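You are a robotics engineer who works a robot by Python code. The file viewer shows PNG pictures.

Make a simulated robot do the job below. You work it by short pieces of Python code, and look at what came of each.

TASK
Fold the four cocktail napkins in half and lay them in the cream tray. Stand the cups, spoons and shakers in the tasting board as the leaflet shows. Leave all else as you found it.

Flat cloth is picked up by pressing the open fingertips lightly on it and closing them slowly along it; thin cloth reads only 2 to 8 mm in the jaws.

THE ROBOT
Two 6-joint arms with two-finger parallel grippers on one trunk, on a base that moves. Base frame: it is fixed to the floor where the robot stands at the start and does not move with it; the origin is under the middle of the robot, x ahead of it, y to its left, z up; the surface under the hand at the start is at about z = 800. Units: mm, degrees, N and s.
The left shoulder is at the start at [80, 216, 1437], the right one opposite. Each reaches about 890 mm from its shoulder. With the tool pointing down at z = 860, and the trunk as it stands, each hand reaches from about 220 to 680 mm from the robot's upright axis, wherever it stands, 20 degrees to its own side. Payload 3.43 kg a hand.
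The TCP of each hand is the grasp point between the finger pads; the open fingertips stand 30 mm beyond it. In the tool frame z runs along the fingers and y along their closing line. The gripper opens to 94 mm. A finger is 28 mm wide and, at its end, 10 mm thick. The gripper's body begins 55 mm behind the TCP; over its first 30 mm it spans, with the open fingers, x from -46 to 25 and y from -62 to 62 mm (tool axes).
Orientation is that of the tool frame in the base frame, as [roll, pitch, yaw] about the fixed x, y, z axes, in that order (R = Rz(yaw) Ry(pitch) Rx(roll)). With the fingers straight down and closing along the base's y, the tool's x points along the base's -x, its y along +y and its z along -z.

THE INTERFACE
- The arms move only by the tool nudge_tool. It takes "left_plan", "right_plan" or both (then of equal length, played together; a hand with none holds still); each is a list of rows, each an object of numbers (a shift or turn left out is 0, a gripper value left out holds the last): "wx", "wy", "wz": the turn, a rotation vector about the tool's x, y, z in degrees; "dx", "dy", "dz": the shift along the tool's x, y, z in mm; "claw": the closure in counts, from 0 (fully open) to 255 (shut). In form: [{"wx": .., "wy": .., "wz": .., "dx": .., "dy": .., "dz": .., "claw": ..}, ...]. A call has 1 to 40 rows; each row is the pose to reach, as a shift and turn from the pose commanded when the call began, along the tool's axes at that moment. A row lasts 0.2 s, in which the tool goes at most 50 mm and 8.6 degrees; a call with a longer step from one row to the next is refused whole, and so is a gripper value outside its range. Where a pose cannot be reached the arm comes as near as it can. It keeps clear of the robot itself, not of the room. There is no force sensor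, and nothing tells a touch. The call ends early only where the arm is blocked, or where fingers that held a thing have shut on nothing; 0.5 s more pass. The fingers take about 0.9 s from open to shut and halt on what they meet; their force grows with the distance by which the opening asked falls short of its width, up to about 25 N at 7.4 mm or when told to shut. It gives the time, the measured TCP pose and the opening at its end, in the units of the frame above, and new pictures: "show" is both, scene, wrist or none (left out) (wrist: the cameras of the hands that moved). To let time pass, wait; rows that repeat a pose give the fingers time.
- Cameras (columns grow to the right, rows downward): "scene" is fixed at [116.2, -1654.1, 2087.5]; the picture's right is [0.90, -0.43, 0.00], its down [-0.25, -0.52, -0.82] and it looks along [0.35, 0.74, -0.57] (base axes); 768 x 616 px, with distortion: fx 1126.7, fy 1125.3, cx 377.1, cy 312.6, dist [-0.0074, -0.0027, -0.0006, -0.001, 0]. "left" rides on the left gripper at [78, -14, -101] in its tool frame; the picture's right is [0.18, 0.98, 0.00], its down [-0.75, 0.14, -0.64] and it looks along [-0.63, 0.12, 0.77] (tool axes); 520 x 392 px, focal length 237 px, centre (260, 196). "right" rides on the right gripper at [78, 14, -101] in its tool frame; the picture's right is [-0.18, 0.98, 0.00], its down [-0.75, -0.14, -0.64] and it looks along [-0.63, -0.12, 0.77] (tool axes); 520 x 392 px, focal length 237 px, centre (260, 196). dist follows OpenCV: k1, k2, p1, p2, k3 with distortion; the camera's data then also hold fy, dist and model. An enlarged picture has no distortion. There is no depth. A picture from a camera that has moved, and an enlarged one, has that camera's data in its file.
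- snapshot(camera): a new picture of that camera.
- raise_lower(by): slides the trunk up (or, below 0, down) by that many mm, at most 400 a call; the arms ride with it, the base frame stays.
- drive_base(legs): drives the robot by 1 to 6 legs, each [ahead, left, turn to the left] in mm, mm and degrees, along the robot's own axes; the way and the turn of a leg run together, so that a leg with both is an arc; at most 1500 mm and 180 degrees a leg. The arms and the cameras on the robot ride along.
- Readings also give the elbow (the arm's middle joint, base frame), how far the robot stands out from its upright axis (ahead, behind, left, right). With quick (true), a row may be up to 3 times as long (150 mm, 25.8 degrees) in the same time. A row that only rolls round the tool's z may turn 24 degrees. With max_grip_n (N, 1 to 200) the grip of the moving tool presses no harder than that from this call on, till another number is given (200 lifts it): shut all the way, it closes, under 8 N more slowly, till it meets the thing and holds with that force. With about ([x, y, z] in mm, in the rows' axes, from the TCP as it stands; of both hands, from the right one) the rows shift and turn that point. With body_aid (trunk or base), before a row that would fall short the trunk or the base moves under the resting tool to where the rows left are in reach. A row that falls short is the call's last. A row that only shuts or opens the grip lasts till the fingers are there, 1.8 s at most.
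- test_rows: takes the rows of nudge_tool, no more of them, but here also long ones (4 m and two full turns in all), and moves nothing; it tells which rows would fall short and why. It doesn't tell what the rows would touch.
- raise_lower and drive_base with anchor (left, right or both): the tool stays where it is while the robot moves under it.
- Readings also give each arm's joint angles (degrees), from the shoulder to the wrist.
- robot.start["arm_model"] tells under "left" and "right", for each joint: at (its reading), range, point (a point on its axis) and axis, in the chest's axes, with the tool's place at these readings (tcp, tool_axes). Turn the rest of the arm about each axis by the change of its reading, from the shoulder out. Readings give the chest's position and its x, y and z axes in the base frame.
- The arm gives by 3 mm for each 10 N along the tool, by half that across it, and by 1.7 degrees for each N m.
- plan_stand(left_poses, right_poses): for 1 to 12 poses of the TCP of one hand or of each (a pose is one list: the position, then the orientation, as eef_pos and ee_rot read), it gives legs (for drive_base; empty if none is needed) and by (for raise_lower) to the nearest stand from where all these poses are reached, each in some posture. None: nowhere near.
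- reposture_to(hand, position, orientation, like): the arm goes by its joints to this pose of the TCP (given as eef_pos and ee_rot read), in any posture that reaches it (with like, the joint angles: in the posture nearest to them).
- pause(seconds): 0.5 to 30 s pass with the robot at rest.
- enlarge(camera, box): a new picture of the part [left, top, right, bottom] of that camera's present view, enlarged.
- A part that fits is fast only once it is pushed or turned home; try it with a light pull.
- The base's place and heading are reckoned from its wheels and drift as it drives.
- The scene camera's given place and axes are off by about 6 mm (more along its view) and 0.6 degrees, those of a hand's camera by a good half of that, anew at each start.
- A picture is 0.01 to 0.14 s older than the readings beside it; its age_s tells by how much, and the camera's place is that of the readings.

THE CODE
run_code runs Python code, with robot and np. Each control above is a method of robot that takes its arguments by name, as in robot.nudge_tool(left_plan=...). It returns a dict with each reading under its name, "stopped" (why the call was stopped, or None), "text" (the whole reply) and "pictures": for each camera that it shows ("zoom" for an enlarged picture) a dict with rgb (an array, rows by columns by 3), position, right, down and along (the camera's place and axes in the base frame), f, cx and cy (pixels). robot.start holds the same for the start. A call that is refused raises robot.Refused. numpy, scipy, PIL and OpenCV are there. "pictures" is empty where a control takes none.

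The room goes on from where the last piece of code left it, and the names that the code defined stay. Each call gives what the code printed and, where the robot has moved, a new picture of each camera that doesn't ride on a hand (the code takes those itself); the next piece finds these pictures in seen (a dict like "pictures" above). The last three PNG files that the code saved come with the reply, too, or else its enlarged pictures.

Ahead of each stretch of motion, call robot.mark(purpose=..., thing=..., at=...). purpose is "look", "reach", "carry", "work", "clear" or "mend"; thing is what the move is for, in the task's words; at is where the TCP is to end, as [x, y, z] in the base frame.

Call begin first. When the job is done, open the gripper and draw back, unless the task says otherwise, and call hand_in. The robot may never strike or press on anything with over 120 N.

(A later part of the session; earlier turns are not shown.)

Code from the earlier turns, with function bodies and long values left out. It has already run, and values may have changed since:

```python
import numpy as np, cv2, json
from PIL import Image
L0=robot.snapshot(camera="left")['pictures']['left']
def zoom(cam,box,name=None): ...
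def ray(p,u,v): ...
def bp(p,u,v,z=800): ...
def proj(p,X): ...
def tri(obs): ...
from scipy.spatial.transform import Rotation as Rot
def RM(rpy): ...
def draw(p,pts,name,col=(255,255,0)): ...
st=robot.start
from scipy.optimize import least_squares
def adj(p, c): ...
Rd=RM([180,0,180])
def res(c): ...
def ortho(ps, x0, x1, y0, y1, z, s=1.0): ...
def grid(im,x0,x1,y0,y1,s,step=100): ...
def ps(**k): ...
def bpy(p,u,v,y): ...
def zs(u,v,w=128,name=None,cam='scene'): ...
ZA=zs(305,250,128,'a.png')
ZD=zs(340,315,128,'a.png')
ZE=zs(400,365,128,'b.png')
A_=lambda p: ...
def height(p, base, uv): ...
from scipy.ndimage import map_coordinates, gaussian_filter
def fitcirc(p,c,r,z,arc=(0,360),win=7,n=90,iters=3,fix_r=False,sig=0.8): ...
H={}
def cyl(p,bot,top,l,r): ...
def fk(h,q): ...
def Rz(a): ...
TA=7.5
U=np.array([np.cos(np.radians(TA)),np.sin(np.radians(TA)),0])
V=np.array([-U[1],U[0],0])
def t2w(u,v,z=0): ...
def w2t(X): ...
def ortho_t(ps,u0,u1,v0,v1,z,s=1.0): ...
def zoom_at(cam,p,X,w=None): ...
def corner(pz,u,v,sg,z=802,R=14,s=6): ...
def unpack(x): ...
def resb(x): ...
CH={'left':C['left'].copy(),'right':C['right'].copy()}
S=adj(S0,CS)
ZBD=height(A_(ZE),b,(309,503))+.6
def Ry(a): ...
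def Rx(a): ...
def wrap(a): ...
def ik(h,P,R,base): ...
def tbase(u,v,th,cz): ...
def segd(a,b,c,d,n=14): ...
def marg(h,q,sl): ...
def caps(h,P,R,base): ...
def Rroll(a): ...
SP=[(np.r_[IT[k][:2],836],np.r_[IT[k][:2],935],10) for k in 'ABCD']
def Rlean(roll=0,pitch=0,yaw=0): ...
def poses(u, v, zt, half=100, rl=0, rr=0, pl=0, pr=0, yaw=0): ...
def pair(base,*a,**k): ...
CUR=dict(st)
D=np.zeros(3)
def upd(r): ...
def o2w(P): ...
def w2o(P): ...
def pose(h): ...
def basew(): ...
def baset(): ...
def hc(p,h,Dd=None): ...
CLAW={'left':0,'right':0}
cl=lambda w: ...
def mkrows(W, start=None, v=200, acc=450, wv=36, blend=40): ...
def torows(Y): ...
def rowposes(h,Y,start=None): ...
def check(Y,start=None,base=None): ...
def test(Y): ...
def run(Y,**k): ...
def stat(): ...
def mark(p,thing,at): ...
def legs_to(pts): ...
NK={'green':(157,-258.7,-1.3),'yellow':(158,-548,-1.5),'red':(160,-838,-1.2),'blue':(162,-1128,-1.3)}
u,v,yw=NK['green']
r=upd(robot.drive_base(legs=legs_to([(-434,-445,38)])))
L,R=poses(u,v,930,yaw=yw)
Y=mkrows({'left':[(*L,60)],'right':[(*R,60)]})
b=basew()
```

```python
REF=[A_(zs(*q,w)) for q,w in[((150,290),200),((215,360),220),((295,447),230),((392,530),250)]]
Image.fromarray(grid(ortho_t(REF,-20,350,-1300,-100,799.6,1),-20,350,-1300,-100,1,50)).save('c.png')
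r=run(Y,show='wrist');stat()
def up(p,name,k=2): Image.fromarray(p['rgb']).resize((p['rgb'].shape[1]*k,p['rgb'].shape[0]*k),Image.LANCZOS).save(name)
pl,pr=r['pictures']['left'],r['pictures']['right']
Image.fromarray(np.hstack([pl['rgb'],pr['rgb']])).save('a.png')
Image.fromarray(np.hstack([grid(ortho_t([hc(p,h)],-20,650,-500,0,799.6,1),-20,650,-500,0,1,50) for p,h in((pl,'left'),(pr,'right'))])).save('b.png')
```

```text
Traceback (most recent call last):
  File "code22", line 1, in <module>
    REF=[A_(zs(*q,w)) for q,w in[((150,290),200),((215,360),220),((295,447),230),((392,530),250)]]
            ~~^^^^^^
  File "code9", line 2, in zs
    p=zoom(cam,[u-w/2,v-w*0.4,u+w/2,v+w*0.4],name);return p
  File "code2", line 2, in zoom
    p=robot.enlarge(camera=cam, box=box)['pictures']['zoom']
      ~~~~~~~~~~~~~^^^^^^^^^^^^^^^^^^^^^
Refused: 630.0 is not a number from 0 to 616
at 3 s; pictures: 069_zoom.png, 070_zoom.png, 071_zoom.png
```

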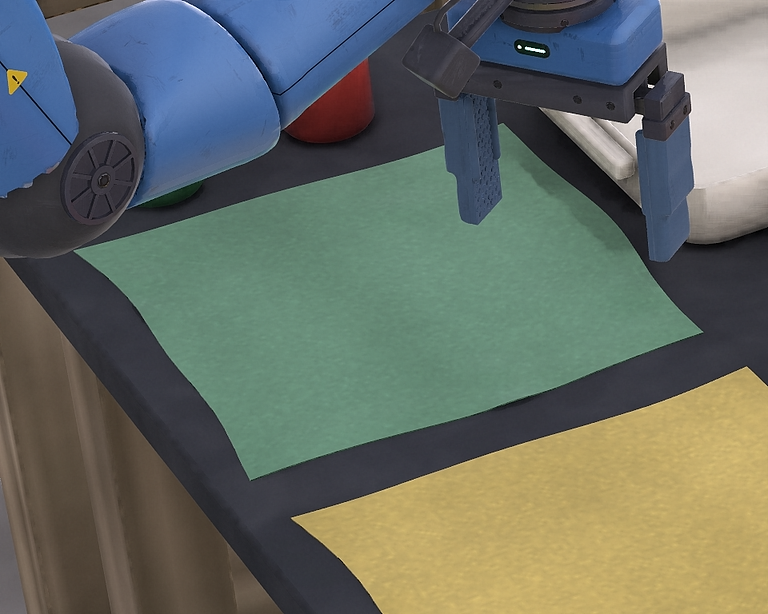

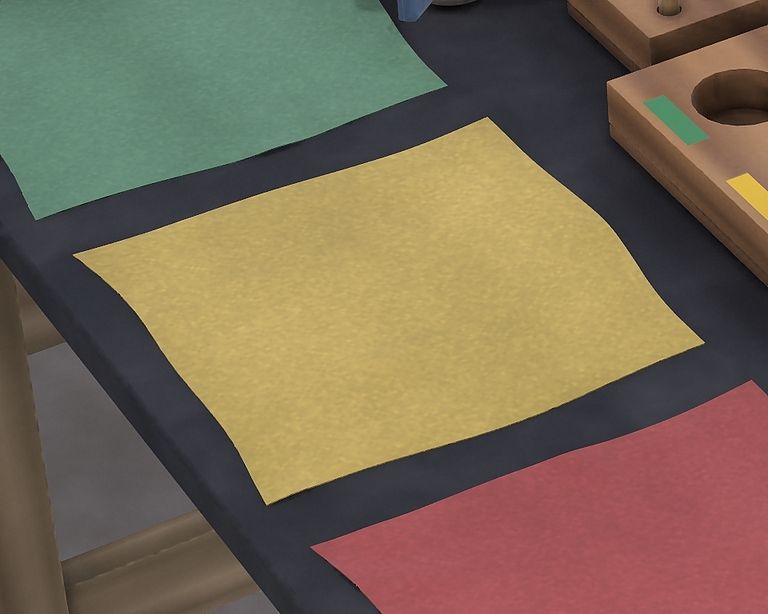

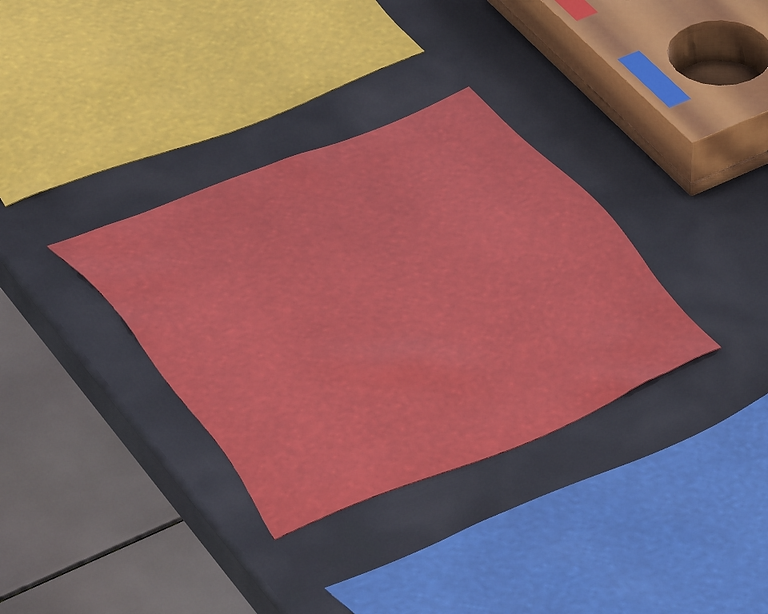

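```python
def zs(u,v,w=128,name=None,cam='scene'):
    l=float(np.clip(u-w/2,0,768-w));t=float(np.clip(v-w*.4,0,616-w*.8));return zoom(cam,[l,t,l+w,t+w*.8],name)
REF=[A_(zs(*q,w)) for q,w in[((150,290),200),((215,360),220),((295,447),230),((392,530),250)]]
Image.fromarray(grid(ortho_t(REF,-20,350,-1300,-100,799.6,1),-20,350,-1300,-100,1,50)).save('c.png')
r=run(Y,show='wrist');stat()
def up(p,name,k=2): Image.fromarray(p['rgb']).resize((p['rgb'].shape[1]*k,p['rgb'].shape[0]*k),Image.LANCZOS).save(name)
pl,pr=r['pictures']['left'],r['pictures']['right']
Image.fromarray(np.hstack([pl['rgb'],pr['rgb']])).save('a.png')
Image.fromarray(np.hstack([grid(ortho_t([hc(p,h)],-20,650,-500,0,799.6,1),-20,650,-500,0,1,50) for p,h in((pl,'left'),(pr,'right'))])).save('b.png')
```

```text
t 4.9 base [-434.1 -444.7   36.9 1436.8] ('left', array([  56.5, -256.3,  959.6]), 61.0) ('right', array([ 256.8, -260.4,  960.1]), 60.8)
at 5 s; pictures: scene, c.png, a.png, b.png
```

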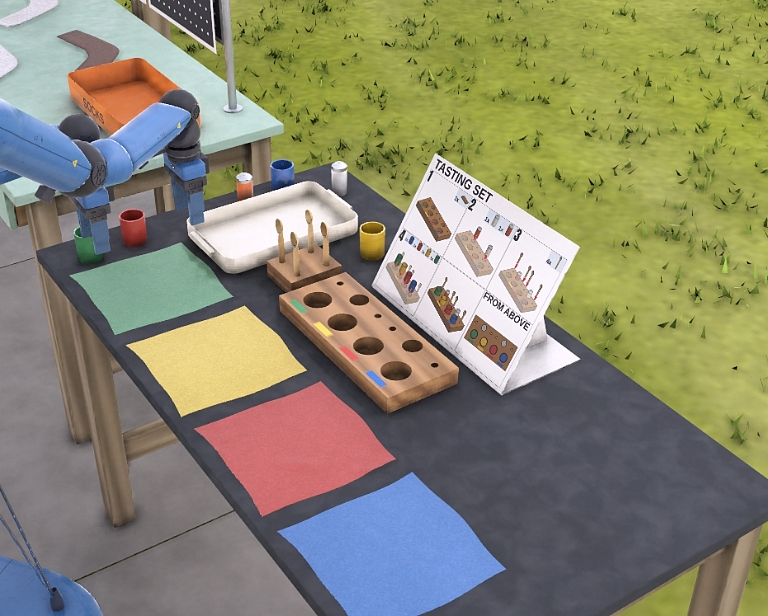

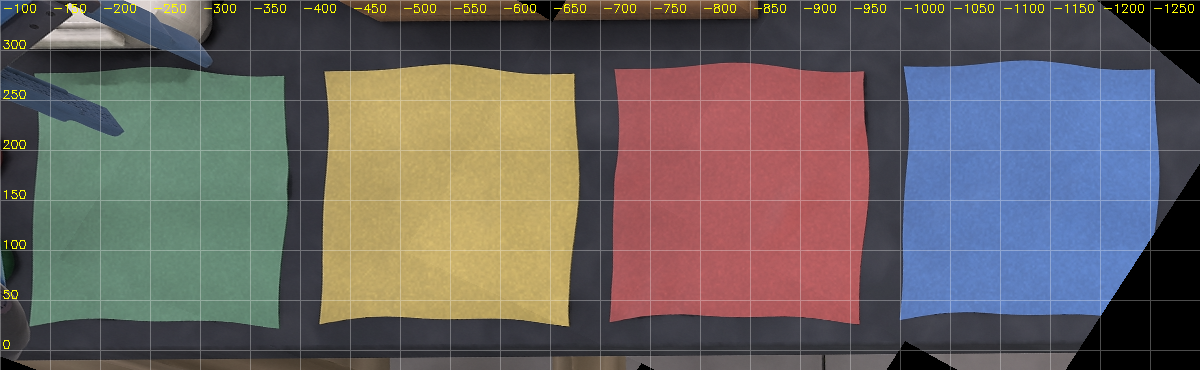

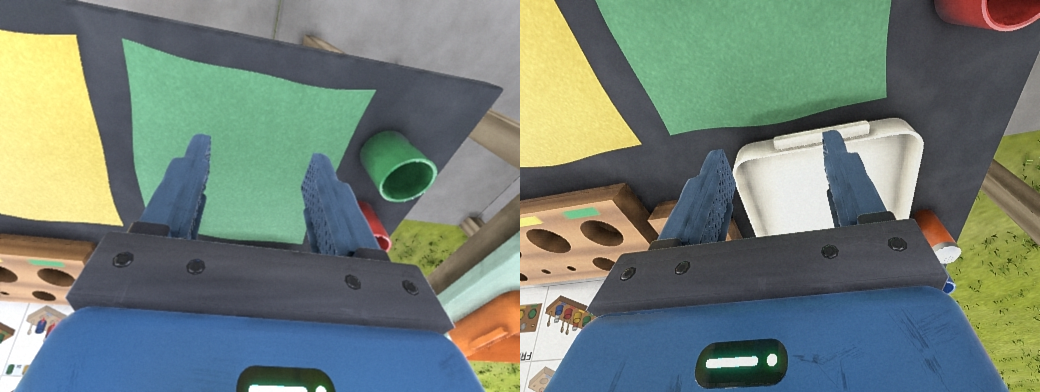

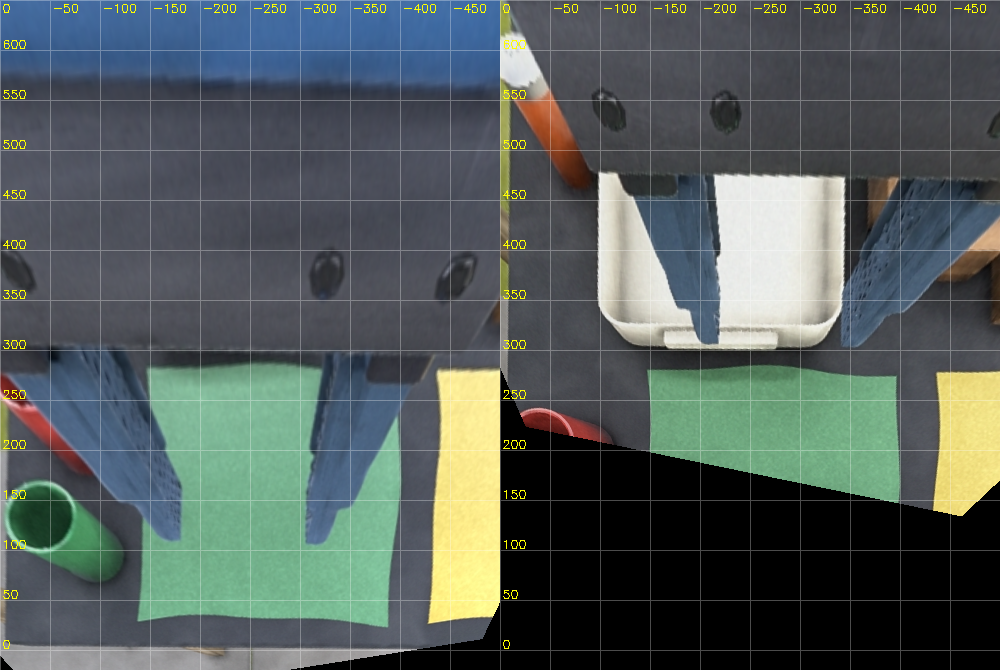

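```python
EDG={}
def loop(P,step=5,closed=True):
    P=np.array(P,float);out=[]
    for i in range(len(P) if closed else len(P)-1):
        a,b=P[i],P[(i+1)%len(P)];n=max(2,int(np.linalg.norm(b-a)/step));t=(b-a)/np.linalg.norm(b-a)
        for s in np.linspace(0,1,n+2)[1:-1]: out.append(np.r_[a+(b-a)*s,t])
    return np.array(out)
def circ(c,r,step=4):
    th=np.linspace(0,2*np.pi,max(12,int(2*np.pi*r/step)),endpoint=False);return np.stack([c[0]+r*np.cos(th),c[1]+r*np.sin(th),c[2]+0*th,-np.sin(th),np.cos(th),0*th],1)
im=gaussian_filter(ortho_t(REF,-20,350,-1300,-100,799.6,3).astype(float),(1,1,0));m=((im.max(2)>98)&((im.max(2)-im.min(2))>22)).astype(np.uint8)
m=cv2.morphologyEx(m,cv2.MORPH_OPEN,np.ones((5,5),np.uint8));nl,lab=cv2.connectedComponents(m)
for n,(uc,vc,_) in NK.items():
    c=max(cv2.findContours((lab==lab[int((350-uc)*3),int((-100-vc)*3)]).astype(np.uint8),0,1)[0],key=len)[:,0].astype(float)
    c=gaussian_filter(c,(6,0),mode='wrap');t=np.gradient(c,axis=0);k=np.arange(0,len(c),15)
    P=np.array([t2w(350-y/3,-100-x/3,799.6) for x,y in c[k]]);T=-t[k,1:2]*U-t[k,0:1]*V;T/=np.linalg.norm(T,axis=1)[:,None]
    tt=np.array([w2t(p) for p in P]);ok=(np.maximum(abs(tt[:,0]-uc),abs(tt[:,1]-vc))>115)&(np.maximum(abs(tt[:,0]-uc),abs(tt[:,1]-vc))<137)&(np.minimum(abs(tt[:,0]-uc),abs(tt[:,1]-vc))<116)
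    if n=='green': ok&=~((tt[:,0]>235)&(tt[:,1]>-175))
    if n=='blue': ok&=~((tt[:,0]<130)&(tt[:,1]<-1190))
    EDG['nap_'+n]=np.hstack([P,T])[ok]
BC=[bp(A_(ZD),19,190,ZBD),bp(A_(ZD),417,49,ZBD),bp(A_(ZE),736,323,ZBD),bp(A_(ZE),309,503,ZBD)]
EDG['board']=loop(BC)
RAD={k:28.4 for k in('green','yellow','red','blue')};RAD.update(paprika=19.45,salt=19.45,s1=7.05,s2=7.05,s3=7.05,s4=7.05)
for k in H: EDG['h_'+k]=circ(H[k],RAD[k],4 if RAD[k]>10 else 2)
LAB=[(ZD,[(80,226),(115,213),(194,286),(159,299)]),(ZD,[(223,360),(260,346),(342,423),(306,438)]),(ZE,[(14,202),(52,188),(140,270),(102,285)]),(ZE,[(175,353),(213,338),(306,425),(268,440)])]
EDG['labels']=np.vstack([loop([bp(A_(Z),*q,ZBD+.2) for q in qs],3) for Z,qs in LAB])
EDG['stand']=loop([bp(A_(ZA),*q,ZBD) for q in[(156,371),(450,272),(605,400),(303,505)]])
def gmask(p,h):
    # pixels hidden by the hand itself
    P=np.array(p['_P']);R=p['_R'];w=p['_w']/2;m=np.zeros(p['rgb'].shape[:2],np.uint8)
    boxes=[((-48,27),(-66,66),(-95,-53))]+[((-17,17),(s*(w-2),s*(w+14)),(0,33)) for s in(-1,1)]+[((-19,19),(s*(w-3),s*(w+22)),(-60,8)) for s in(-1,1)]
    for bx in boxes:
        Q=np.array([P+R@[x,y,z] for x in bx[0] for y in bx[1] for z in bx[2]]);Q=Q[(Q-p['position'])@p['along']>5]
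        cv2.fillConvexPoly(m,cv2.convexHull(np.clip(proj(p,Q),-9000,9000).astype(np.int32)),1)
    return m>0
def tag(p,h):
    q=hc(p,h,np.zeros(3));q['_P']=np.array(CUR[h+'_eef_pos']);q['_R']=RM(CUR[h+'_ee_rot']);q['_w']=CUR[h+'_gripper_width'];q['_m']=gmask(q,h);q['_h']=h;return q
def snap(h): return tag(robot.snapshot(camera=h)['pictures'][h],h)
def localize(pics,names,coarse=True,save='a.png',apply=True,sth=0.7,maxd=520):
    global D
    E=np.vstack([EDG[n] for n in names]);piv=np.mean([o2w(p['_P']) for p in pics],0)*[1,1,0];D0=D.copy()
    def Dof(x):
        R=Rz(x[2]);t=R@(np.r_[D0[:2],0]-piv)+piv+np.r_[x[:2],0];return np.r_[t[:2],D0[2]+x[2]]
    def prj(p,X,x):
        d=Dof(x);return proj(p,(X-np.r_[d[:2],0])@Rz(d[2]))
    dat=[]
    for p in pics:
        Xo=(E[:,:3]-np.r_[D0[:2],0])@Rz(D0[2]);dep=(Xo-p['position'])@p['along'];uv=proj(p,Xo);Hh,Ww=p['_m'].shape
        ok=(dep>30)&(np.linalg.norm(Xo-p['position'],axis=1)<maxd)&(uv[:,0]>4)&(uv[:,0]<Ww-5)&(uv[:,1]>4)&(uv[:,1]<Hh-5)
        e=E[ok];uv=uv[ok];t=prj(p,e[:,:3]+e[:,3:],np.zeros(3))-uv;t/=np.linalg.norm(t,axis=1)[:,None]+1e-9
        dat.append((p,e,np.stack([t[:,1],-t[:,0]],1)))
    def grads(p,s):
        g=gaussian_filter(p['rgb'].astype(float),(s,s,0));return np.gradient(g,axis=1),np.gradient(g,axis=0)
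    x=np.zeros(3)
    if coarse:
        G=[grads(p,1.5) for p,_,_ in dat];best=-1
        for dx in range(-24,25,2):
            for dy in range(-24,25,2):
                sc=0
                for (p,e,n),(gx,gy) in zip(dat,G):
                    if not len(e): continue
                    uv=np.round(prj(p,e[:,:3],np.array([dx,dy,0.]))).astype(int);i=np.clip(uv[:,1],0,gx.shape[0]-1);j=np.clip(uv[:,0],0,gx.shape[1]-1)
                    g=np.linalg.norm(gx[i,j]*n[:,:1]+gy[i,j]*n[:,1:],axis=1);sc+=(np.minimum(g,15)*~p['_m'][i,j]).sum()
                if sc>best: best=sc;x=np.array([dx,dy,0.])
    IM=[gaussian_filter(p['rgb'].astype(float),(.7,.7,0)) for p,_,_ in dat]
    for win in(6,4,2.5,2):
        M=[]
        for (p,e,n),img in zip(dat,IM):
            if not len(e): continue
            uv=prj(p,e[:,:3],x);k=p['f']/237;s=np.arange(-win,win+.01,.1)*k**.7;Q=uv[:,None]+s[None,:,None]*n[:,None]
            Vv=np.stack([map_coordinates(img[...,c],[Q[...,1],Q[...,0]],order=3,mode='nearest') for c in range(3)],-1)
            g=np.linalg.norm(np.gradient(Vv,axis=1),axis=2)*10;kk=g.argmax(1);Ep=Q[np.arange(len(e)),kk]
            hid=map_coordinates(p['_m'].astype(float),[Q[...,1],Q[...,0]],order=0,cval=1).max(1)>0
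            ok=~hid&(g.max(1)>6)&(kk>0)&(kk<len(s)-1);M.append((p,e[ok],n[ok],Ep[ok],k**.7))
        def f(x): return np.concatenate([((prj(p,e[:,:3],x)-Ep)*n).sum(1)/k for p,e,n,Ep,k in M if len(e)]+[[x[2]/sth*.5]])
        x=least_squares(f,x,loss='cauchy',f_scale=.5).x
    print('fix (u,v,deg)',np.round([x[:2]@U[:2],x[:2]@V[:2],x[2]],2).tolist(),'pts',[len(m[1]) for m in M],'med px',round(np.median(abs(f(x))),2))
    if save:
        o=[]
        for p,e,n,Ep,k in M:
            im=cv2.resize(p['rgb'],None,fx=1.5,fy=1.5)
            for q in prj(p,e[:,:3],x): cv2.circle(im,(int(round(q[0]*1.5+.25)),int(round(q[1]*1.5+.25))),1,(255,0,255),-1)
            o.append(im)
        Image.fromarray(np.hstack(o)).save(save)
    if apply: D=Dof(x)
    return x
NAPS=['nap_'+n for n in NK];FIX=['board','labels','stand']+['h_'+k for k in H]
pl,pr=snap('left'),snap('right')
localize([pl],NAPS+FIX,apply=False,save=None);localize([pr],NAPS+FIX,apply=False,save=None);localize([pl,pr],NAPS+FIX);stat();print(D)
z=A_(zs(150,205,160));pts=[]
for h in('left','right'):
    P,R=pose(h);w=CUR[h+'_gripper_width']/2;pts+=[P+R@[x,y,30] for x in(-14,14) for y in(-w-10,w)]
draw(z,pts,'b.png')
```

```text
fix (u,v,deg) [-2.82, 9.55, 0.78] pts [136] med px 0.2
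fix (u,v,deg) [-2.45, 11.91, 1.12] pts [289] med px 0.2
fix (u,v,deg) [-2.56, 10.31, 1.1] pts [132, 291] med px 0.32
t 4.9 base [-432.9 -445.7   38.  1436.8] ('left', array([  53.9, -247.9,  959.6]), 61.0) ('right', array([ 254.3, -248.1,  960.1]), 60.8)
[ 1.5 -0.8  1.1]
at 5 s; pictures: a.png, b.png
```

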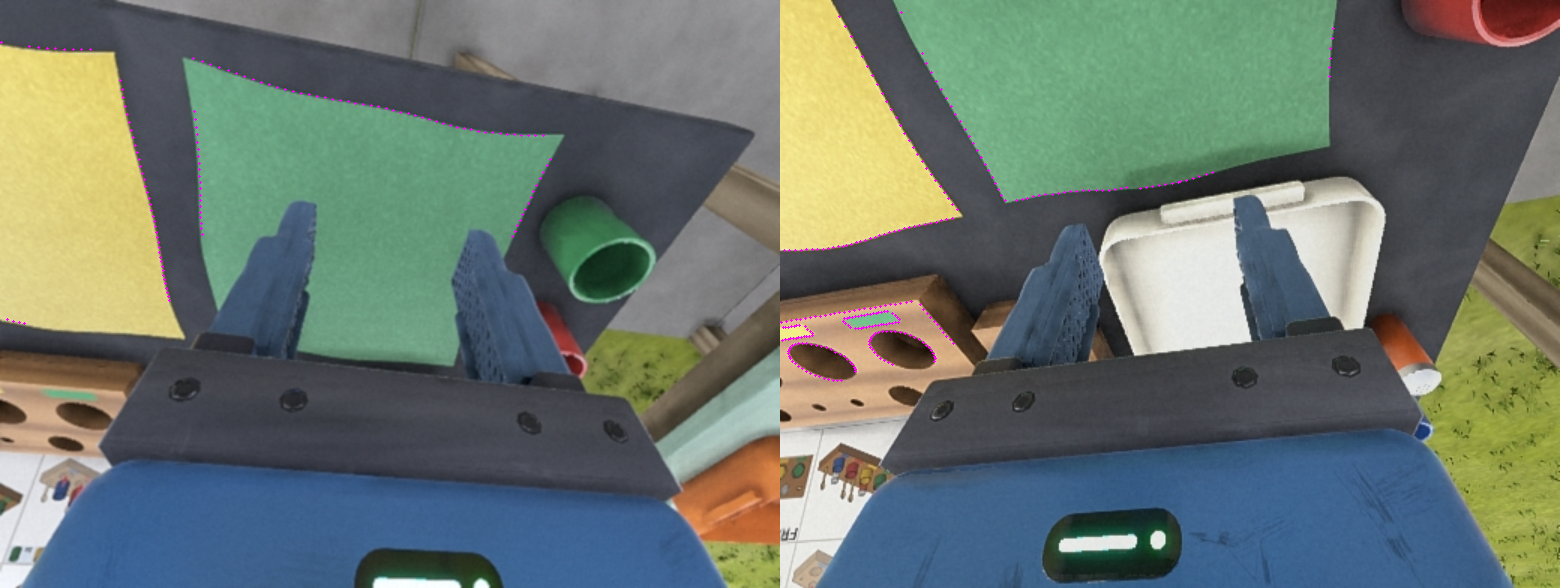

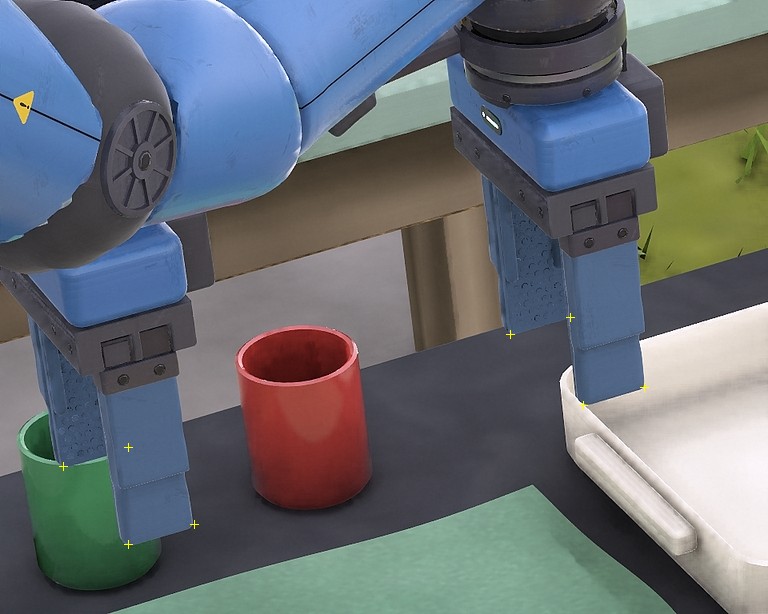

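```python
u,v,yw=NK['green']
mark('reach','green napkin',t2w(u,v,828))
upd(robot.raise_lower(by=-100));stat()
a=poses(u,v,808,yaw=yw);b=poses(u,v,797.8,yaw=yw)
Y=mkrows({'left':[(*a[0],60),(*b[0],60)],'right':[(*a[1],60),(*b[1],60)]},v=[60,20],blend=4);check(Y)
r=run(Y,show='wrist');stat();print(CUR['left_ee_rot'],CUR['right_ee_rot'])
def two(name='a.png'): Image.fromarray(np.hstack([snap('left')['rgb'],snap('right')['rgb']])).resize((1560,588),Image.LANCZOS).save(name)
two();zs(150,270,170,'b.png')
```

```text
t 6.7 base [-433.4 -445.9   38.  1337.1] ('left', array([  53.6, -248.1,  861.2]), 61.0) ('right', array([ 253.5, -248.1,  861.3]), 60.8)
rows 5 margin {'left': 15.1, 'right': 9.1} arm gap 23.0
t 8.9 base [-435.2 -446.2   38.  1337.1] ('left', array([  57.3, -256.3,  831.9]), 58.9) ('right', array([ 257.4, -261.4,  831.1]), 59.6)
[-180.0, 0.4, -175.1] [-180.0, 0.1, -174.7]
at 9 s; pictures: scene, a.png, b.png
```

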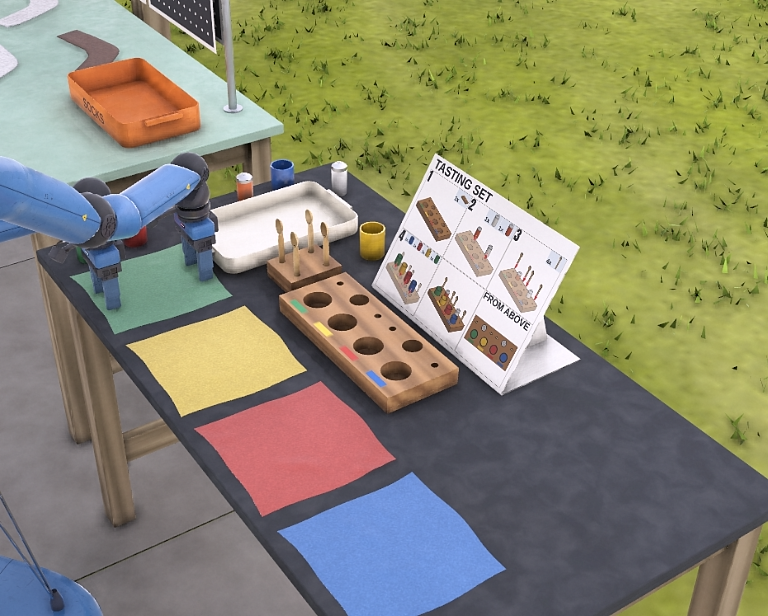

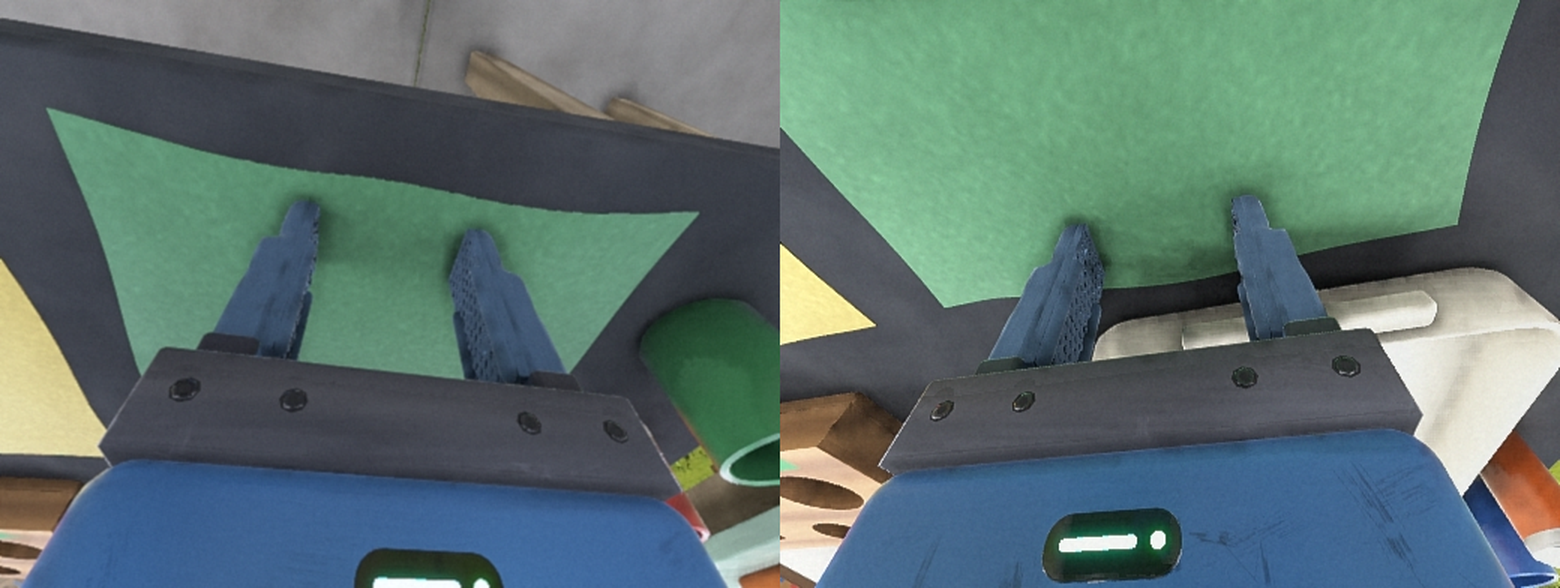

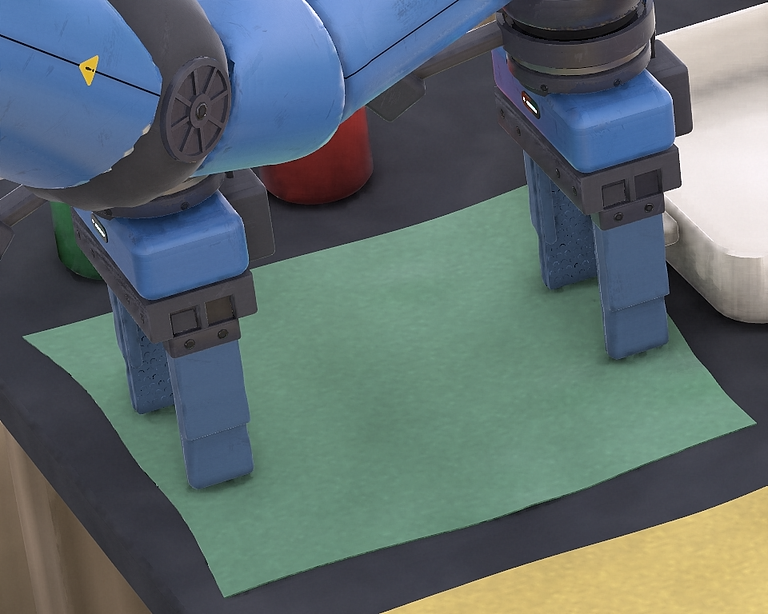

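```python
mark('work','green napkin',t2w(u,v,831))
def closerows(w0=60,n=8,dz=0.):
    return np.array([[0,0,dz*min(1,(i+1)/2),0,0,0,cl(w0*(1-min(1,(i+1)/n)))] for i in range(n+2)])
Y={'left':closerows(dz=-1.2),'right':closerows(dz=-.5)}
r=run(Y);stat();two();zs(150,270,170,'b.png')
```

```text
STOPPED stopped in row 7 (left hand): the held thing left the tool; the commanded pose is now the measured one
t 12.6 base [-433.2 -445.6   38.  1336.9] ('left', array([  57.9, -257. ,  832.1]), 11.3) ('right', array([ 257.6, -260.2,  831.2]), 10.8)
at 13 s; pictures: scene, a.png, b.png
```

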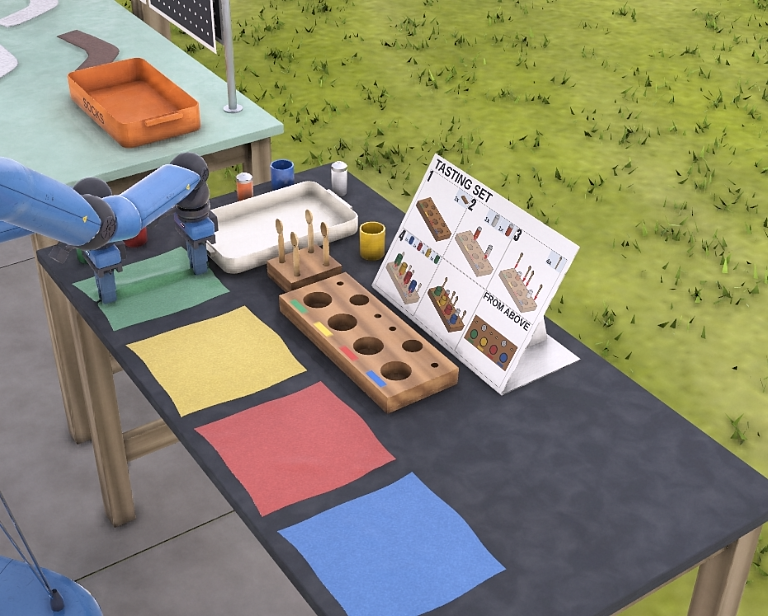

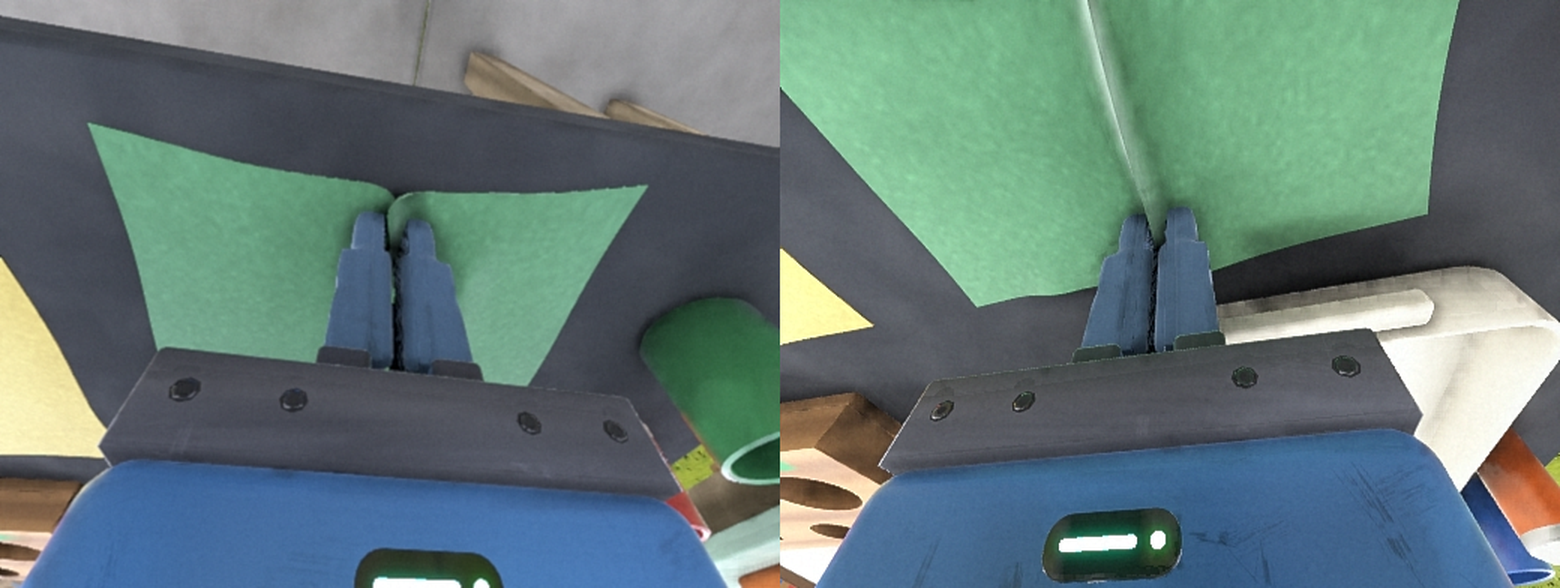

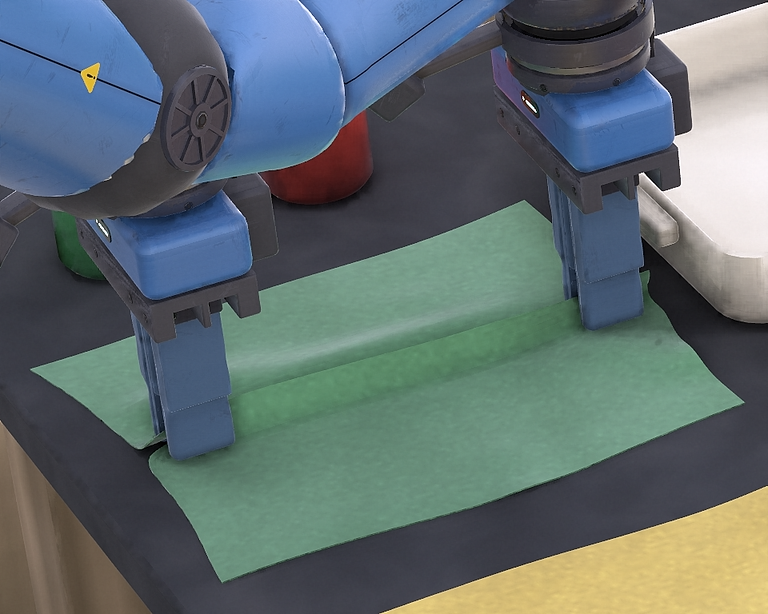

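```python
Y={h:np.array([[0,0,0,0,0,0,255]]*1,float) for h in('left','right')}
r=run(Y);stat();two()
z=A_(zs(150,280,190));Image.fromarray(grid(ortho_t([z],0,320,-420,-100,799.6,2),0,320,-420,-100,2,20)).save('b.png')
```

```text
t 13.6 base [-433.6 -445.9   38.  1337.1] ('left', array([  58.3, -257.3,  832.1]), 2.1) ('right', array([ 257.5, -260.2,  831.2]), 2.1)
at 14 s; pictures: scene, a.png, b.png
```

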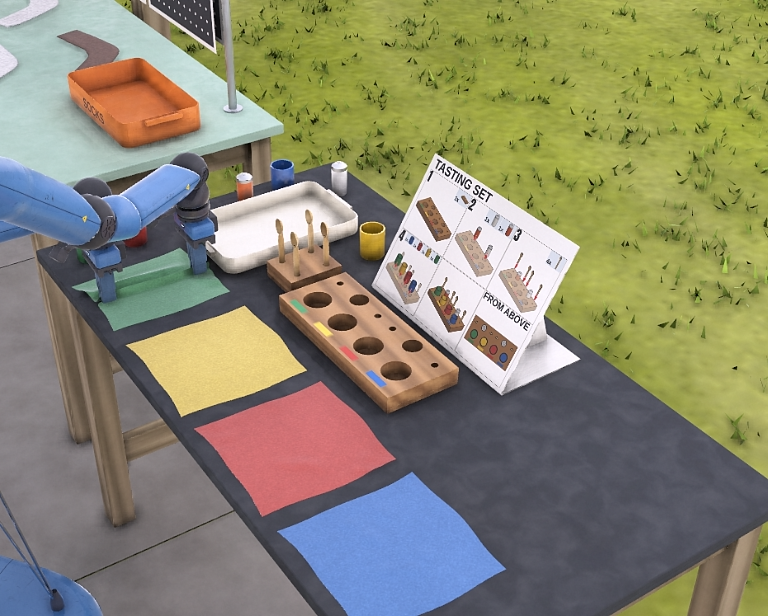

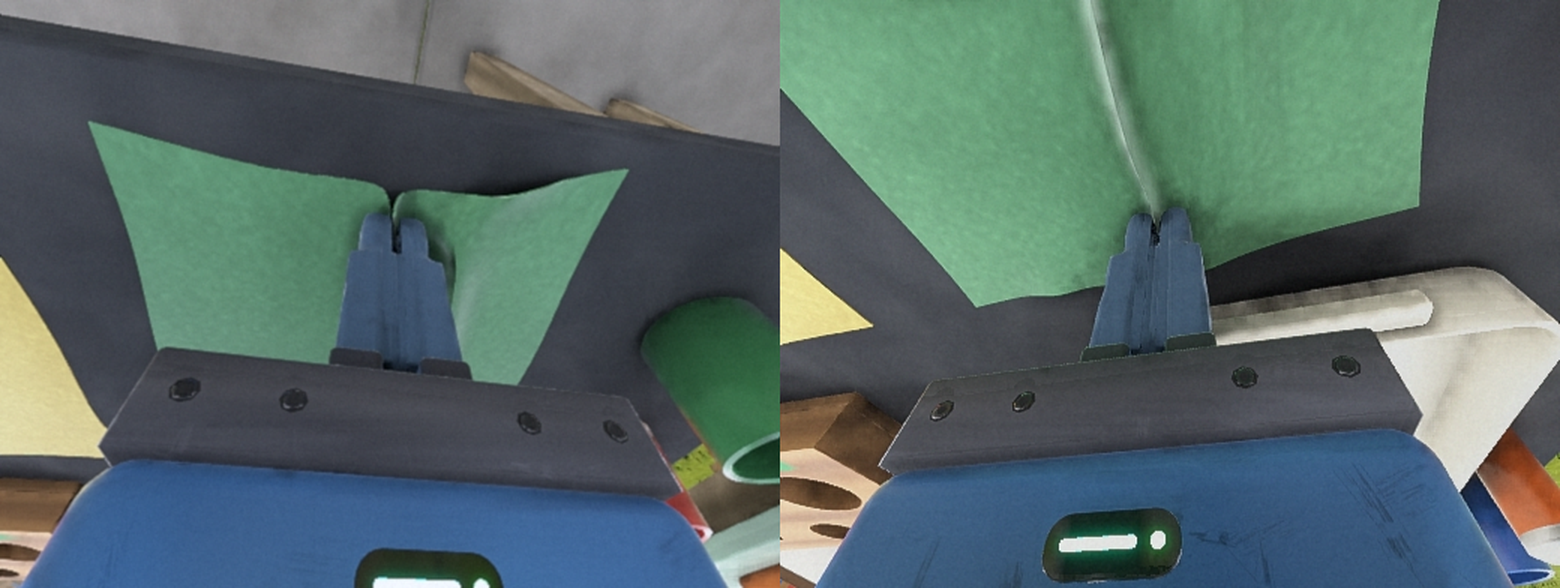

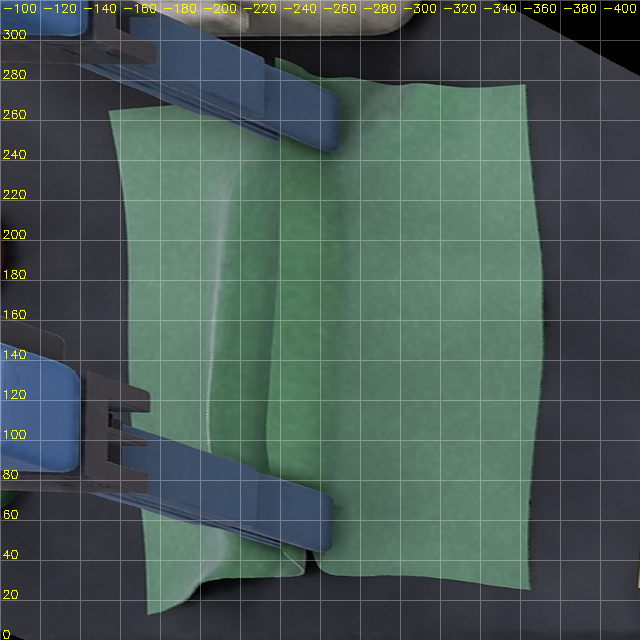

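```python
def lift(u,v,yw,zt=960):
    a=poses(u,v,860,yaw=yw,half=99.5);b=poses(u,v,zt,rl=15,pl=5,pr=9,half=98.5,yaw=0)
    return mkrows({'left':[(*a[0],0),(*b[0],0)],'right':[(*a[1],0),(*b[1],0)]},v=[110,120],acc=250)
Y=lift(u,v,yw);check(Y);t=test(Y)
if 'every row' in t:
    mark('work','green napkin',t2w(u,v,990));r=run(Y);stat();two();zs(150,230,200,'b.png')
```

```text
rows 9 margin {'left': 1.9, 'right': 4.5} arm gap 21.5
every row is in reach
t 15.8 base [-432.8 -445.7   38.  1337. ] ('left', array([  56.2, -250.4,  988.8]), 2.1) ('right', array([ 252. , -258.9,  988.5]), 2.1)
at 17 s; pictures: scene, a.png, b.png
```

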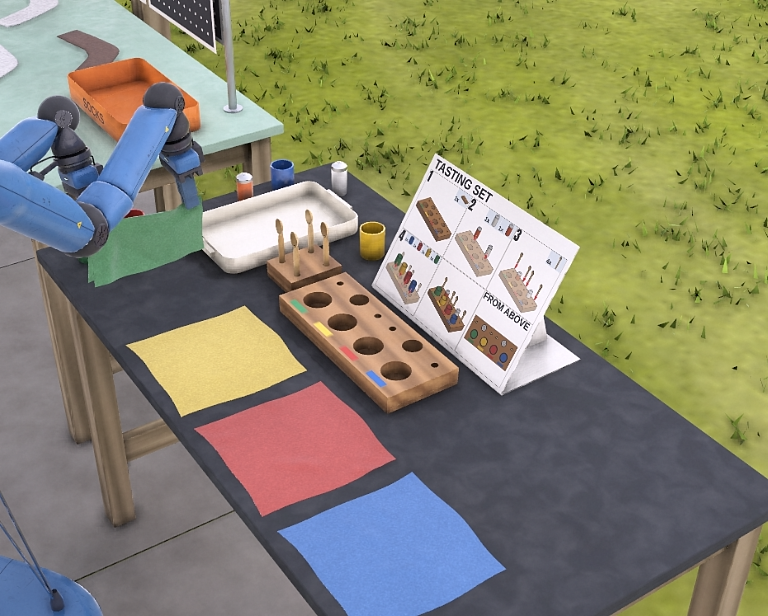

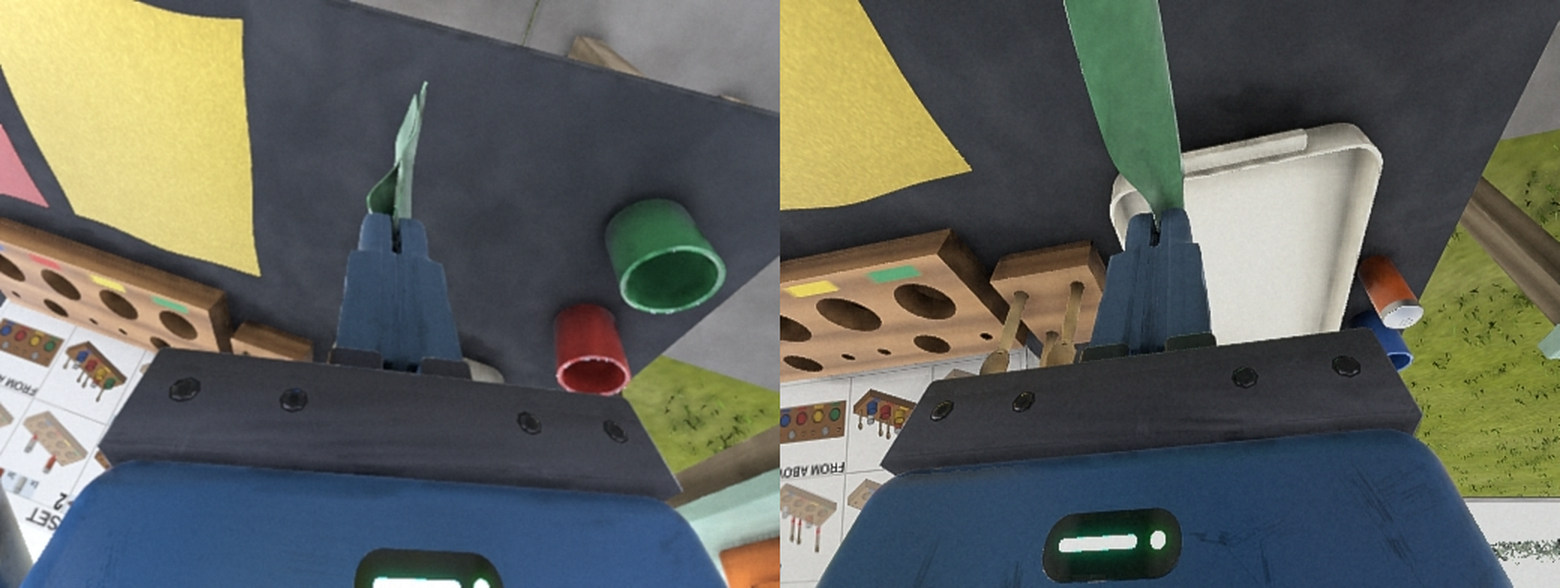

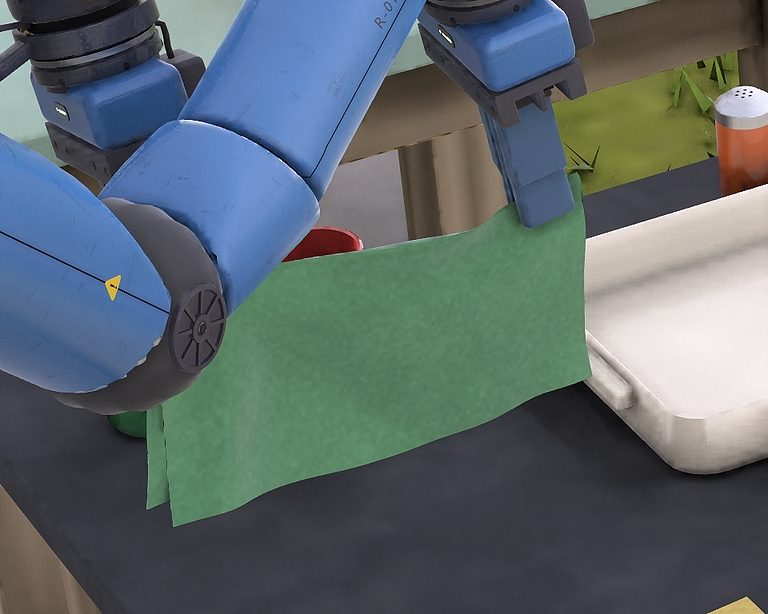

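```python
def bpv(p,u_,v_,vv):
    o,d=ray(p,u_,v_);t=(vv-w2t(o)[1])/(d@V);return w2t(o+t*d)
z=A_(zs(150,230,200))
for q in[(174,526),(148,510),(591,377),(578,173),(400,247)]: print(bpv(z,*q,-260))
for ua in(-180,-165):
  out=[]
  for va in(-320,-345,-370,-400):
    for th in(33,38,43):
      for cz in(1310,1337):
        b=tbase(ua,va,th,cz);r=[pair(b,468,-135,955,rl=10,pl=5,pr=9,rr=-5),pair(b,468,-125,915,rl=8,pl=5,pr=9,rr=-8),pair(b,468,-190,850,rl=0,pl=5,pr=9,rr=-15),pair(b,468,-238,806,rl=-5,pl=5,pr=7,rr=-20)]
        m=[min(x[i] for x in r) for i in range(3)]
        out.append((min(m[0],m[1]/4,m[2]/5),*m,ua,va,th,cz))
  out.sort(reverse=True)
  for o in out[:6]: print(np.array(o))
```

```text
[  35.1 -260.   839.6]
[  23.  -260.   853.9]
[ 274.7 -260.   850.1]
[ 278.1 -260.   974.8]
[ 175.5 -260.   962. ]
[   6.7    6.7   33.5   54.1 -180.  -370.    33.  1337. ]
[   6.4    6.4   37.9   44.5 -180.  -400.    38.  1310. ]
[   6.4    6.4   26.4   53.  -180.  -345.    33.  1337. ]
[   6.3    6.3   30.1   40.7 -180.  -370.    38.  1310. ]
[   4.9    4.9   23.    38.7 -180.  -345.    38.  1310. ]
[   4.5    4.5   19.    52.5 -180.  -320.    33.  1337. ]
[   7.4    7.4   39.3   48.9 -165.  -400.    38.  1337. ]
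[   7.    7.   31.   48. -165. -370.   38. 1337.]
[   6.7    6.9   36.4   33.6 -165.  -400.    43.  1310. ]
[   5.6    5.6   27.9   31.2 -165.  -370.    43.  1310. ]
[   5.5    5.5   23.8   46.1 -165.  -345.    38.  1337. ]
[   4.9    4.9   20.1   49.5 -165.  -320.    33.  1337. ]
at 17 s; pictures: 103_zoom.png
```

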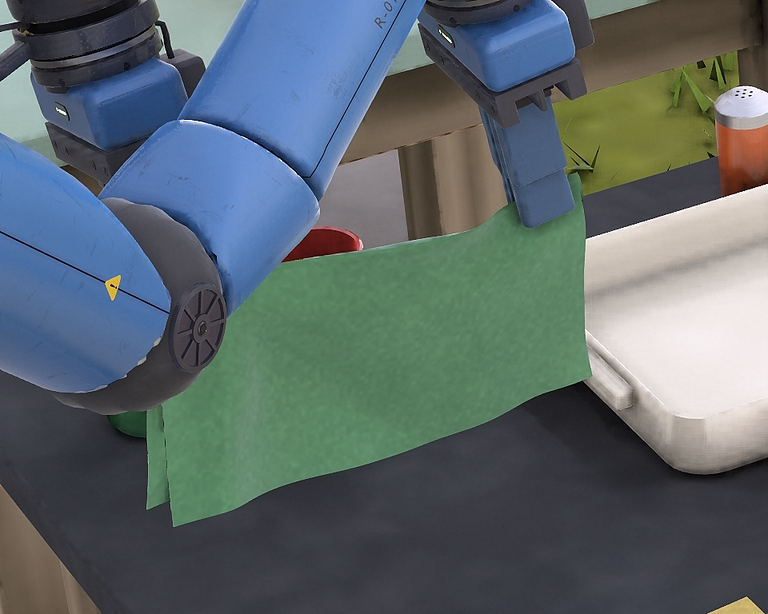

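```python
TS=(-170,-372,38)
mark('carry','green napkin',t2w(420,-185,990))
r=upd(robot.drive_base(legs=legs_to([TS])));stat()
pl,pr=snap('left'),snap('right');localize([pl,pr],NAPS[1:]+FIX);stat();zs(250,190,220,'b.png')
```

```text
t 20.5 base [-172.2 -372.5   37.8 1337.1] ('left', array([ 318. , -179.6,  988.7]), 2.1) ('right', array([ 513.4, -188.4,  989.3]), 2.1)
fix (u,v,deg) [0.36, 0.71, -0.37] pts [204, 32] med px 0.3
t 20.5 base [-173.  -368.    37.4 1337.1] ('left', array([ 318.4, -178.3,  988.7]), 2.1) ('right', array([ 513.7, -188.4,  989.3]), 2.1)
at 21 s; pictures: scene, a.png, b.png
```

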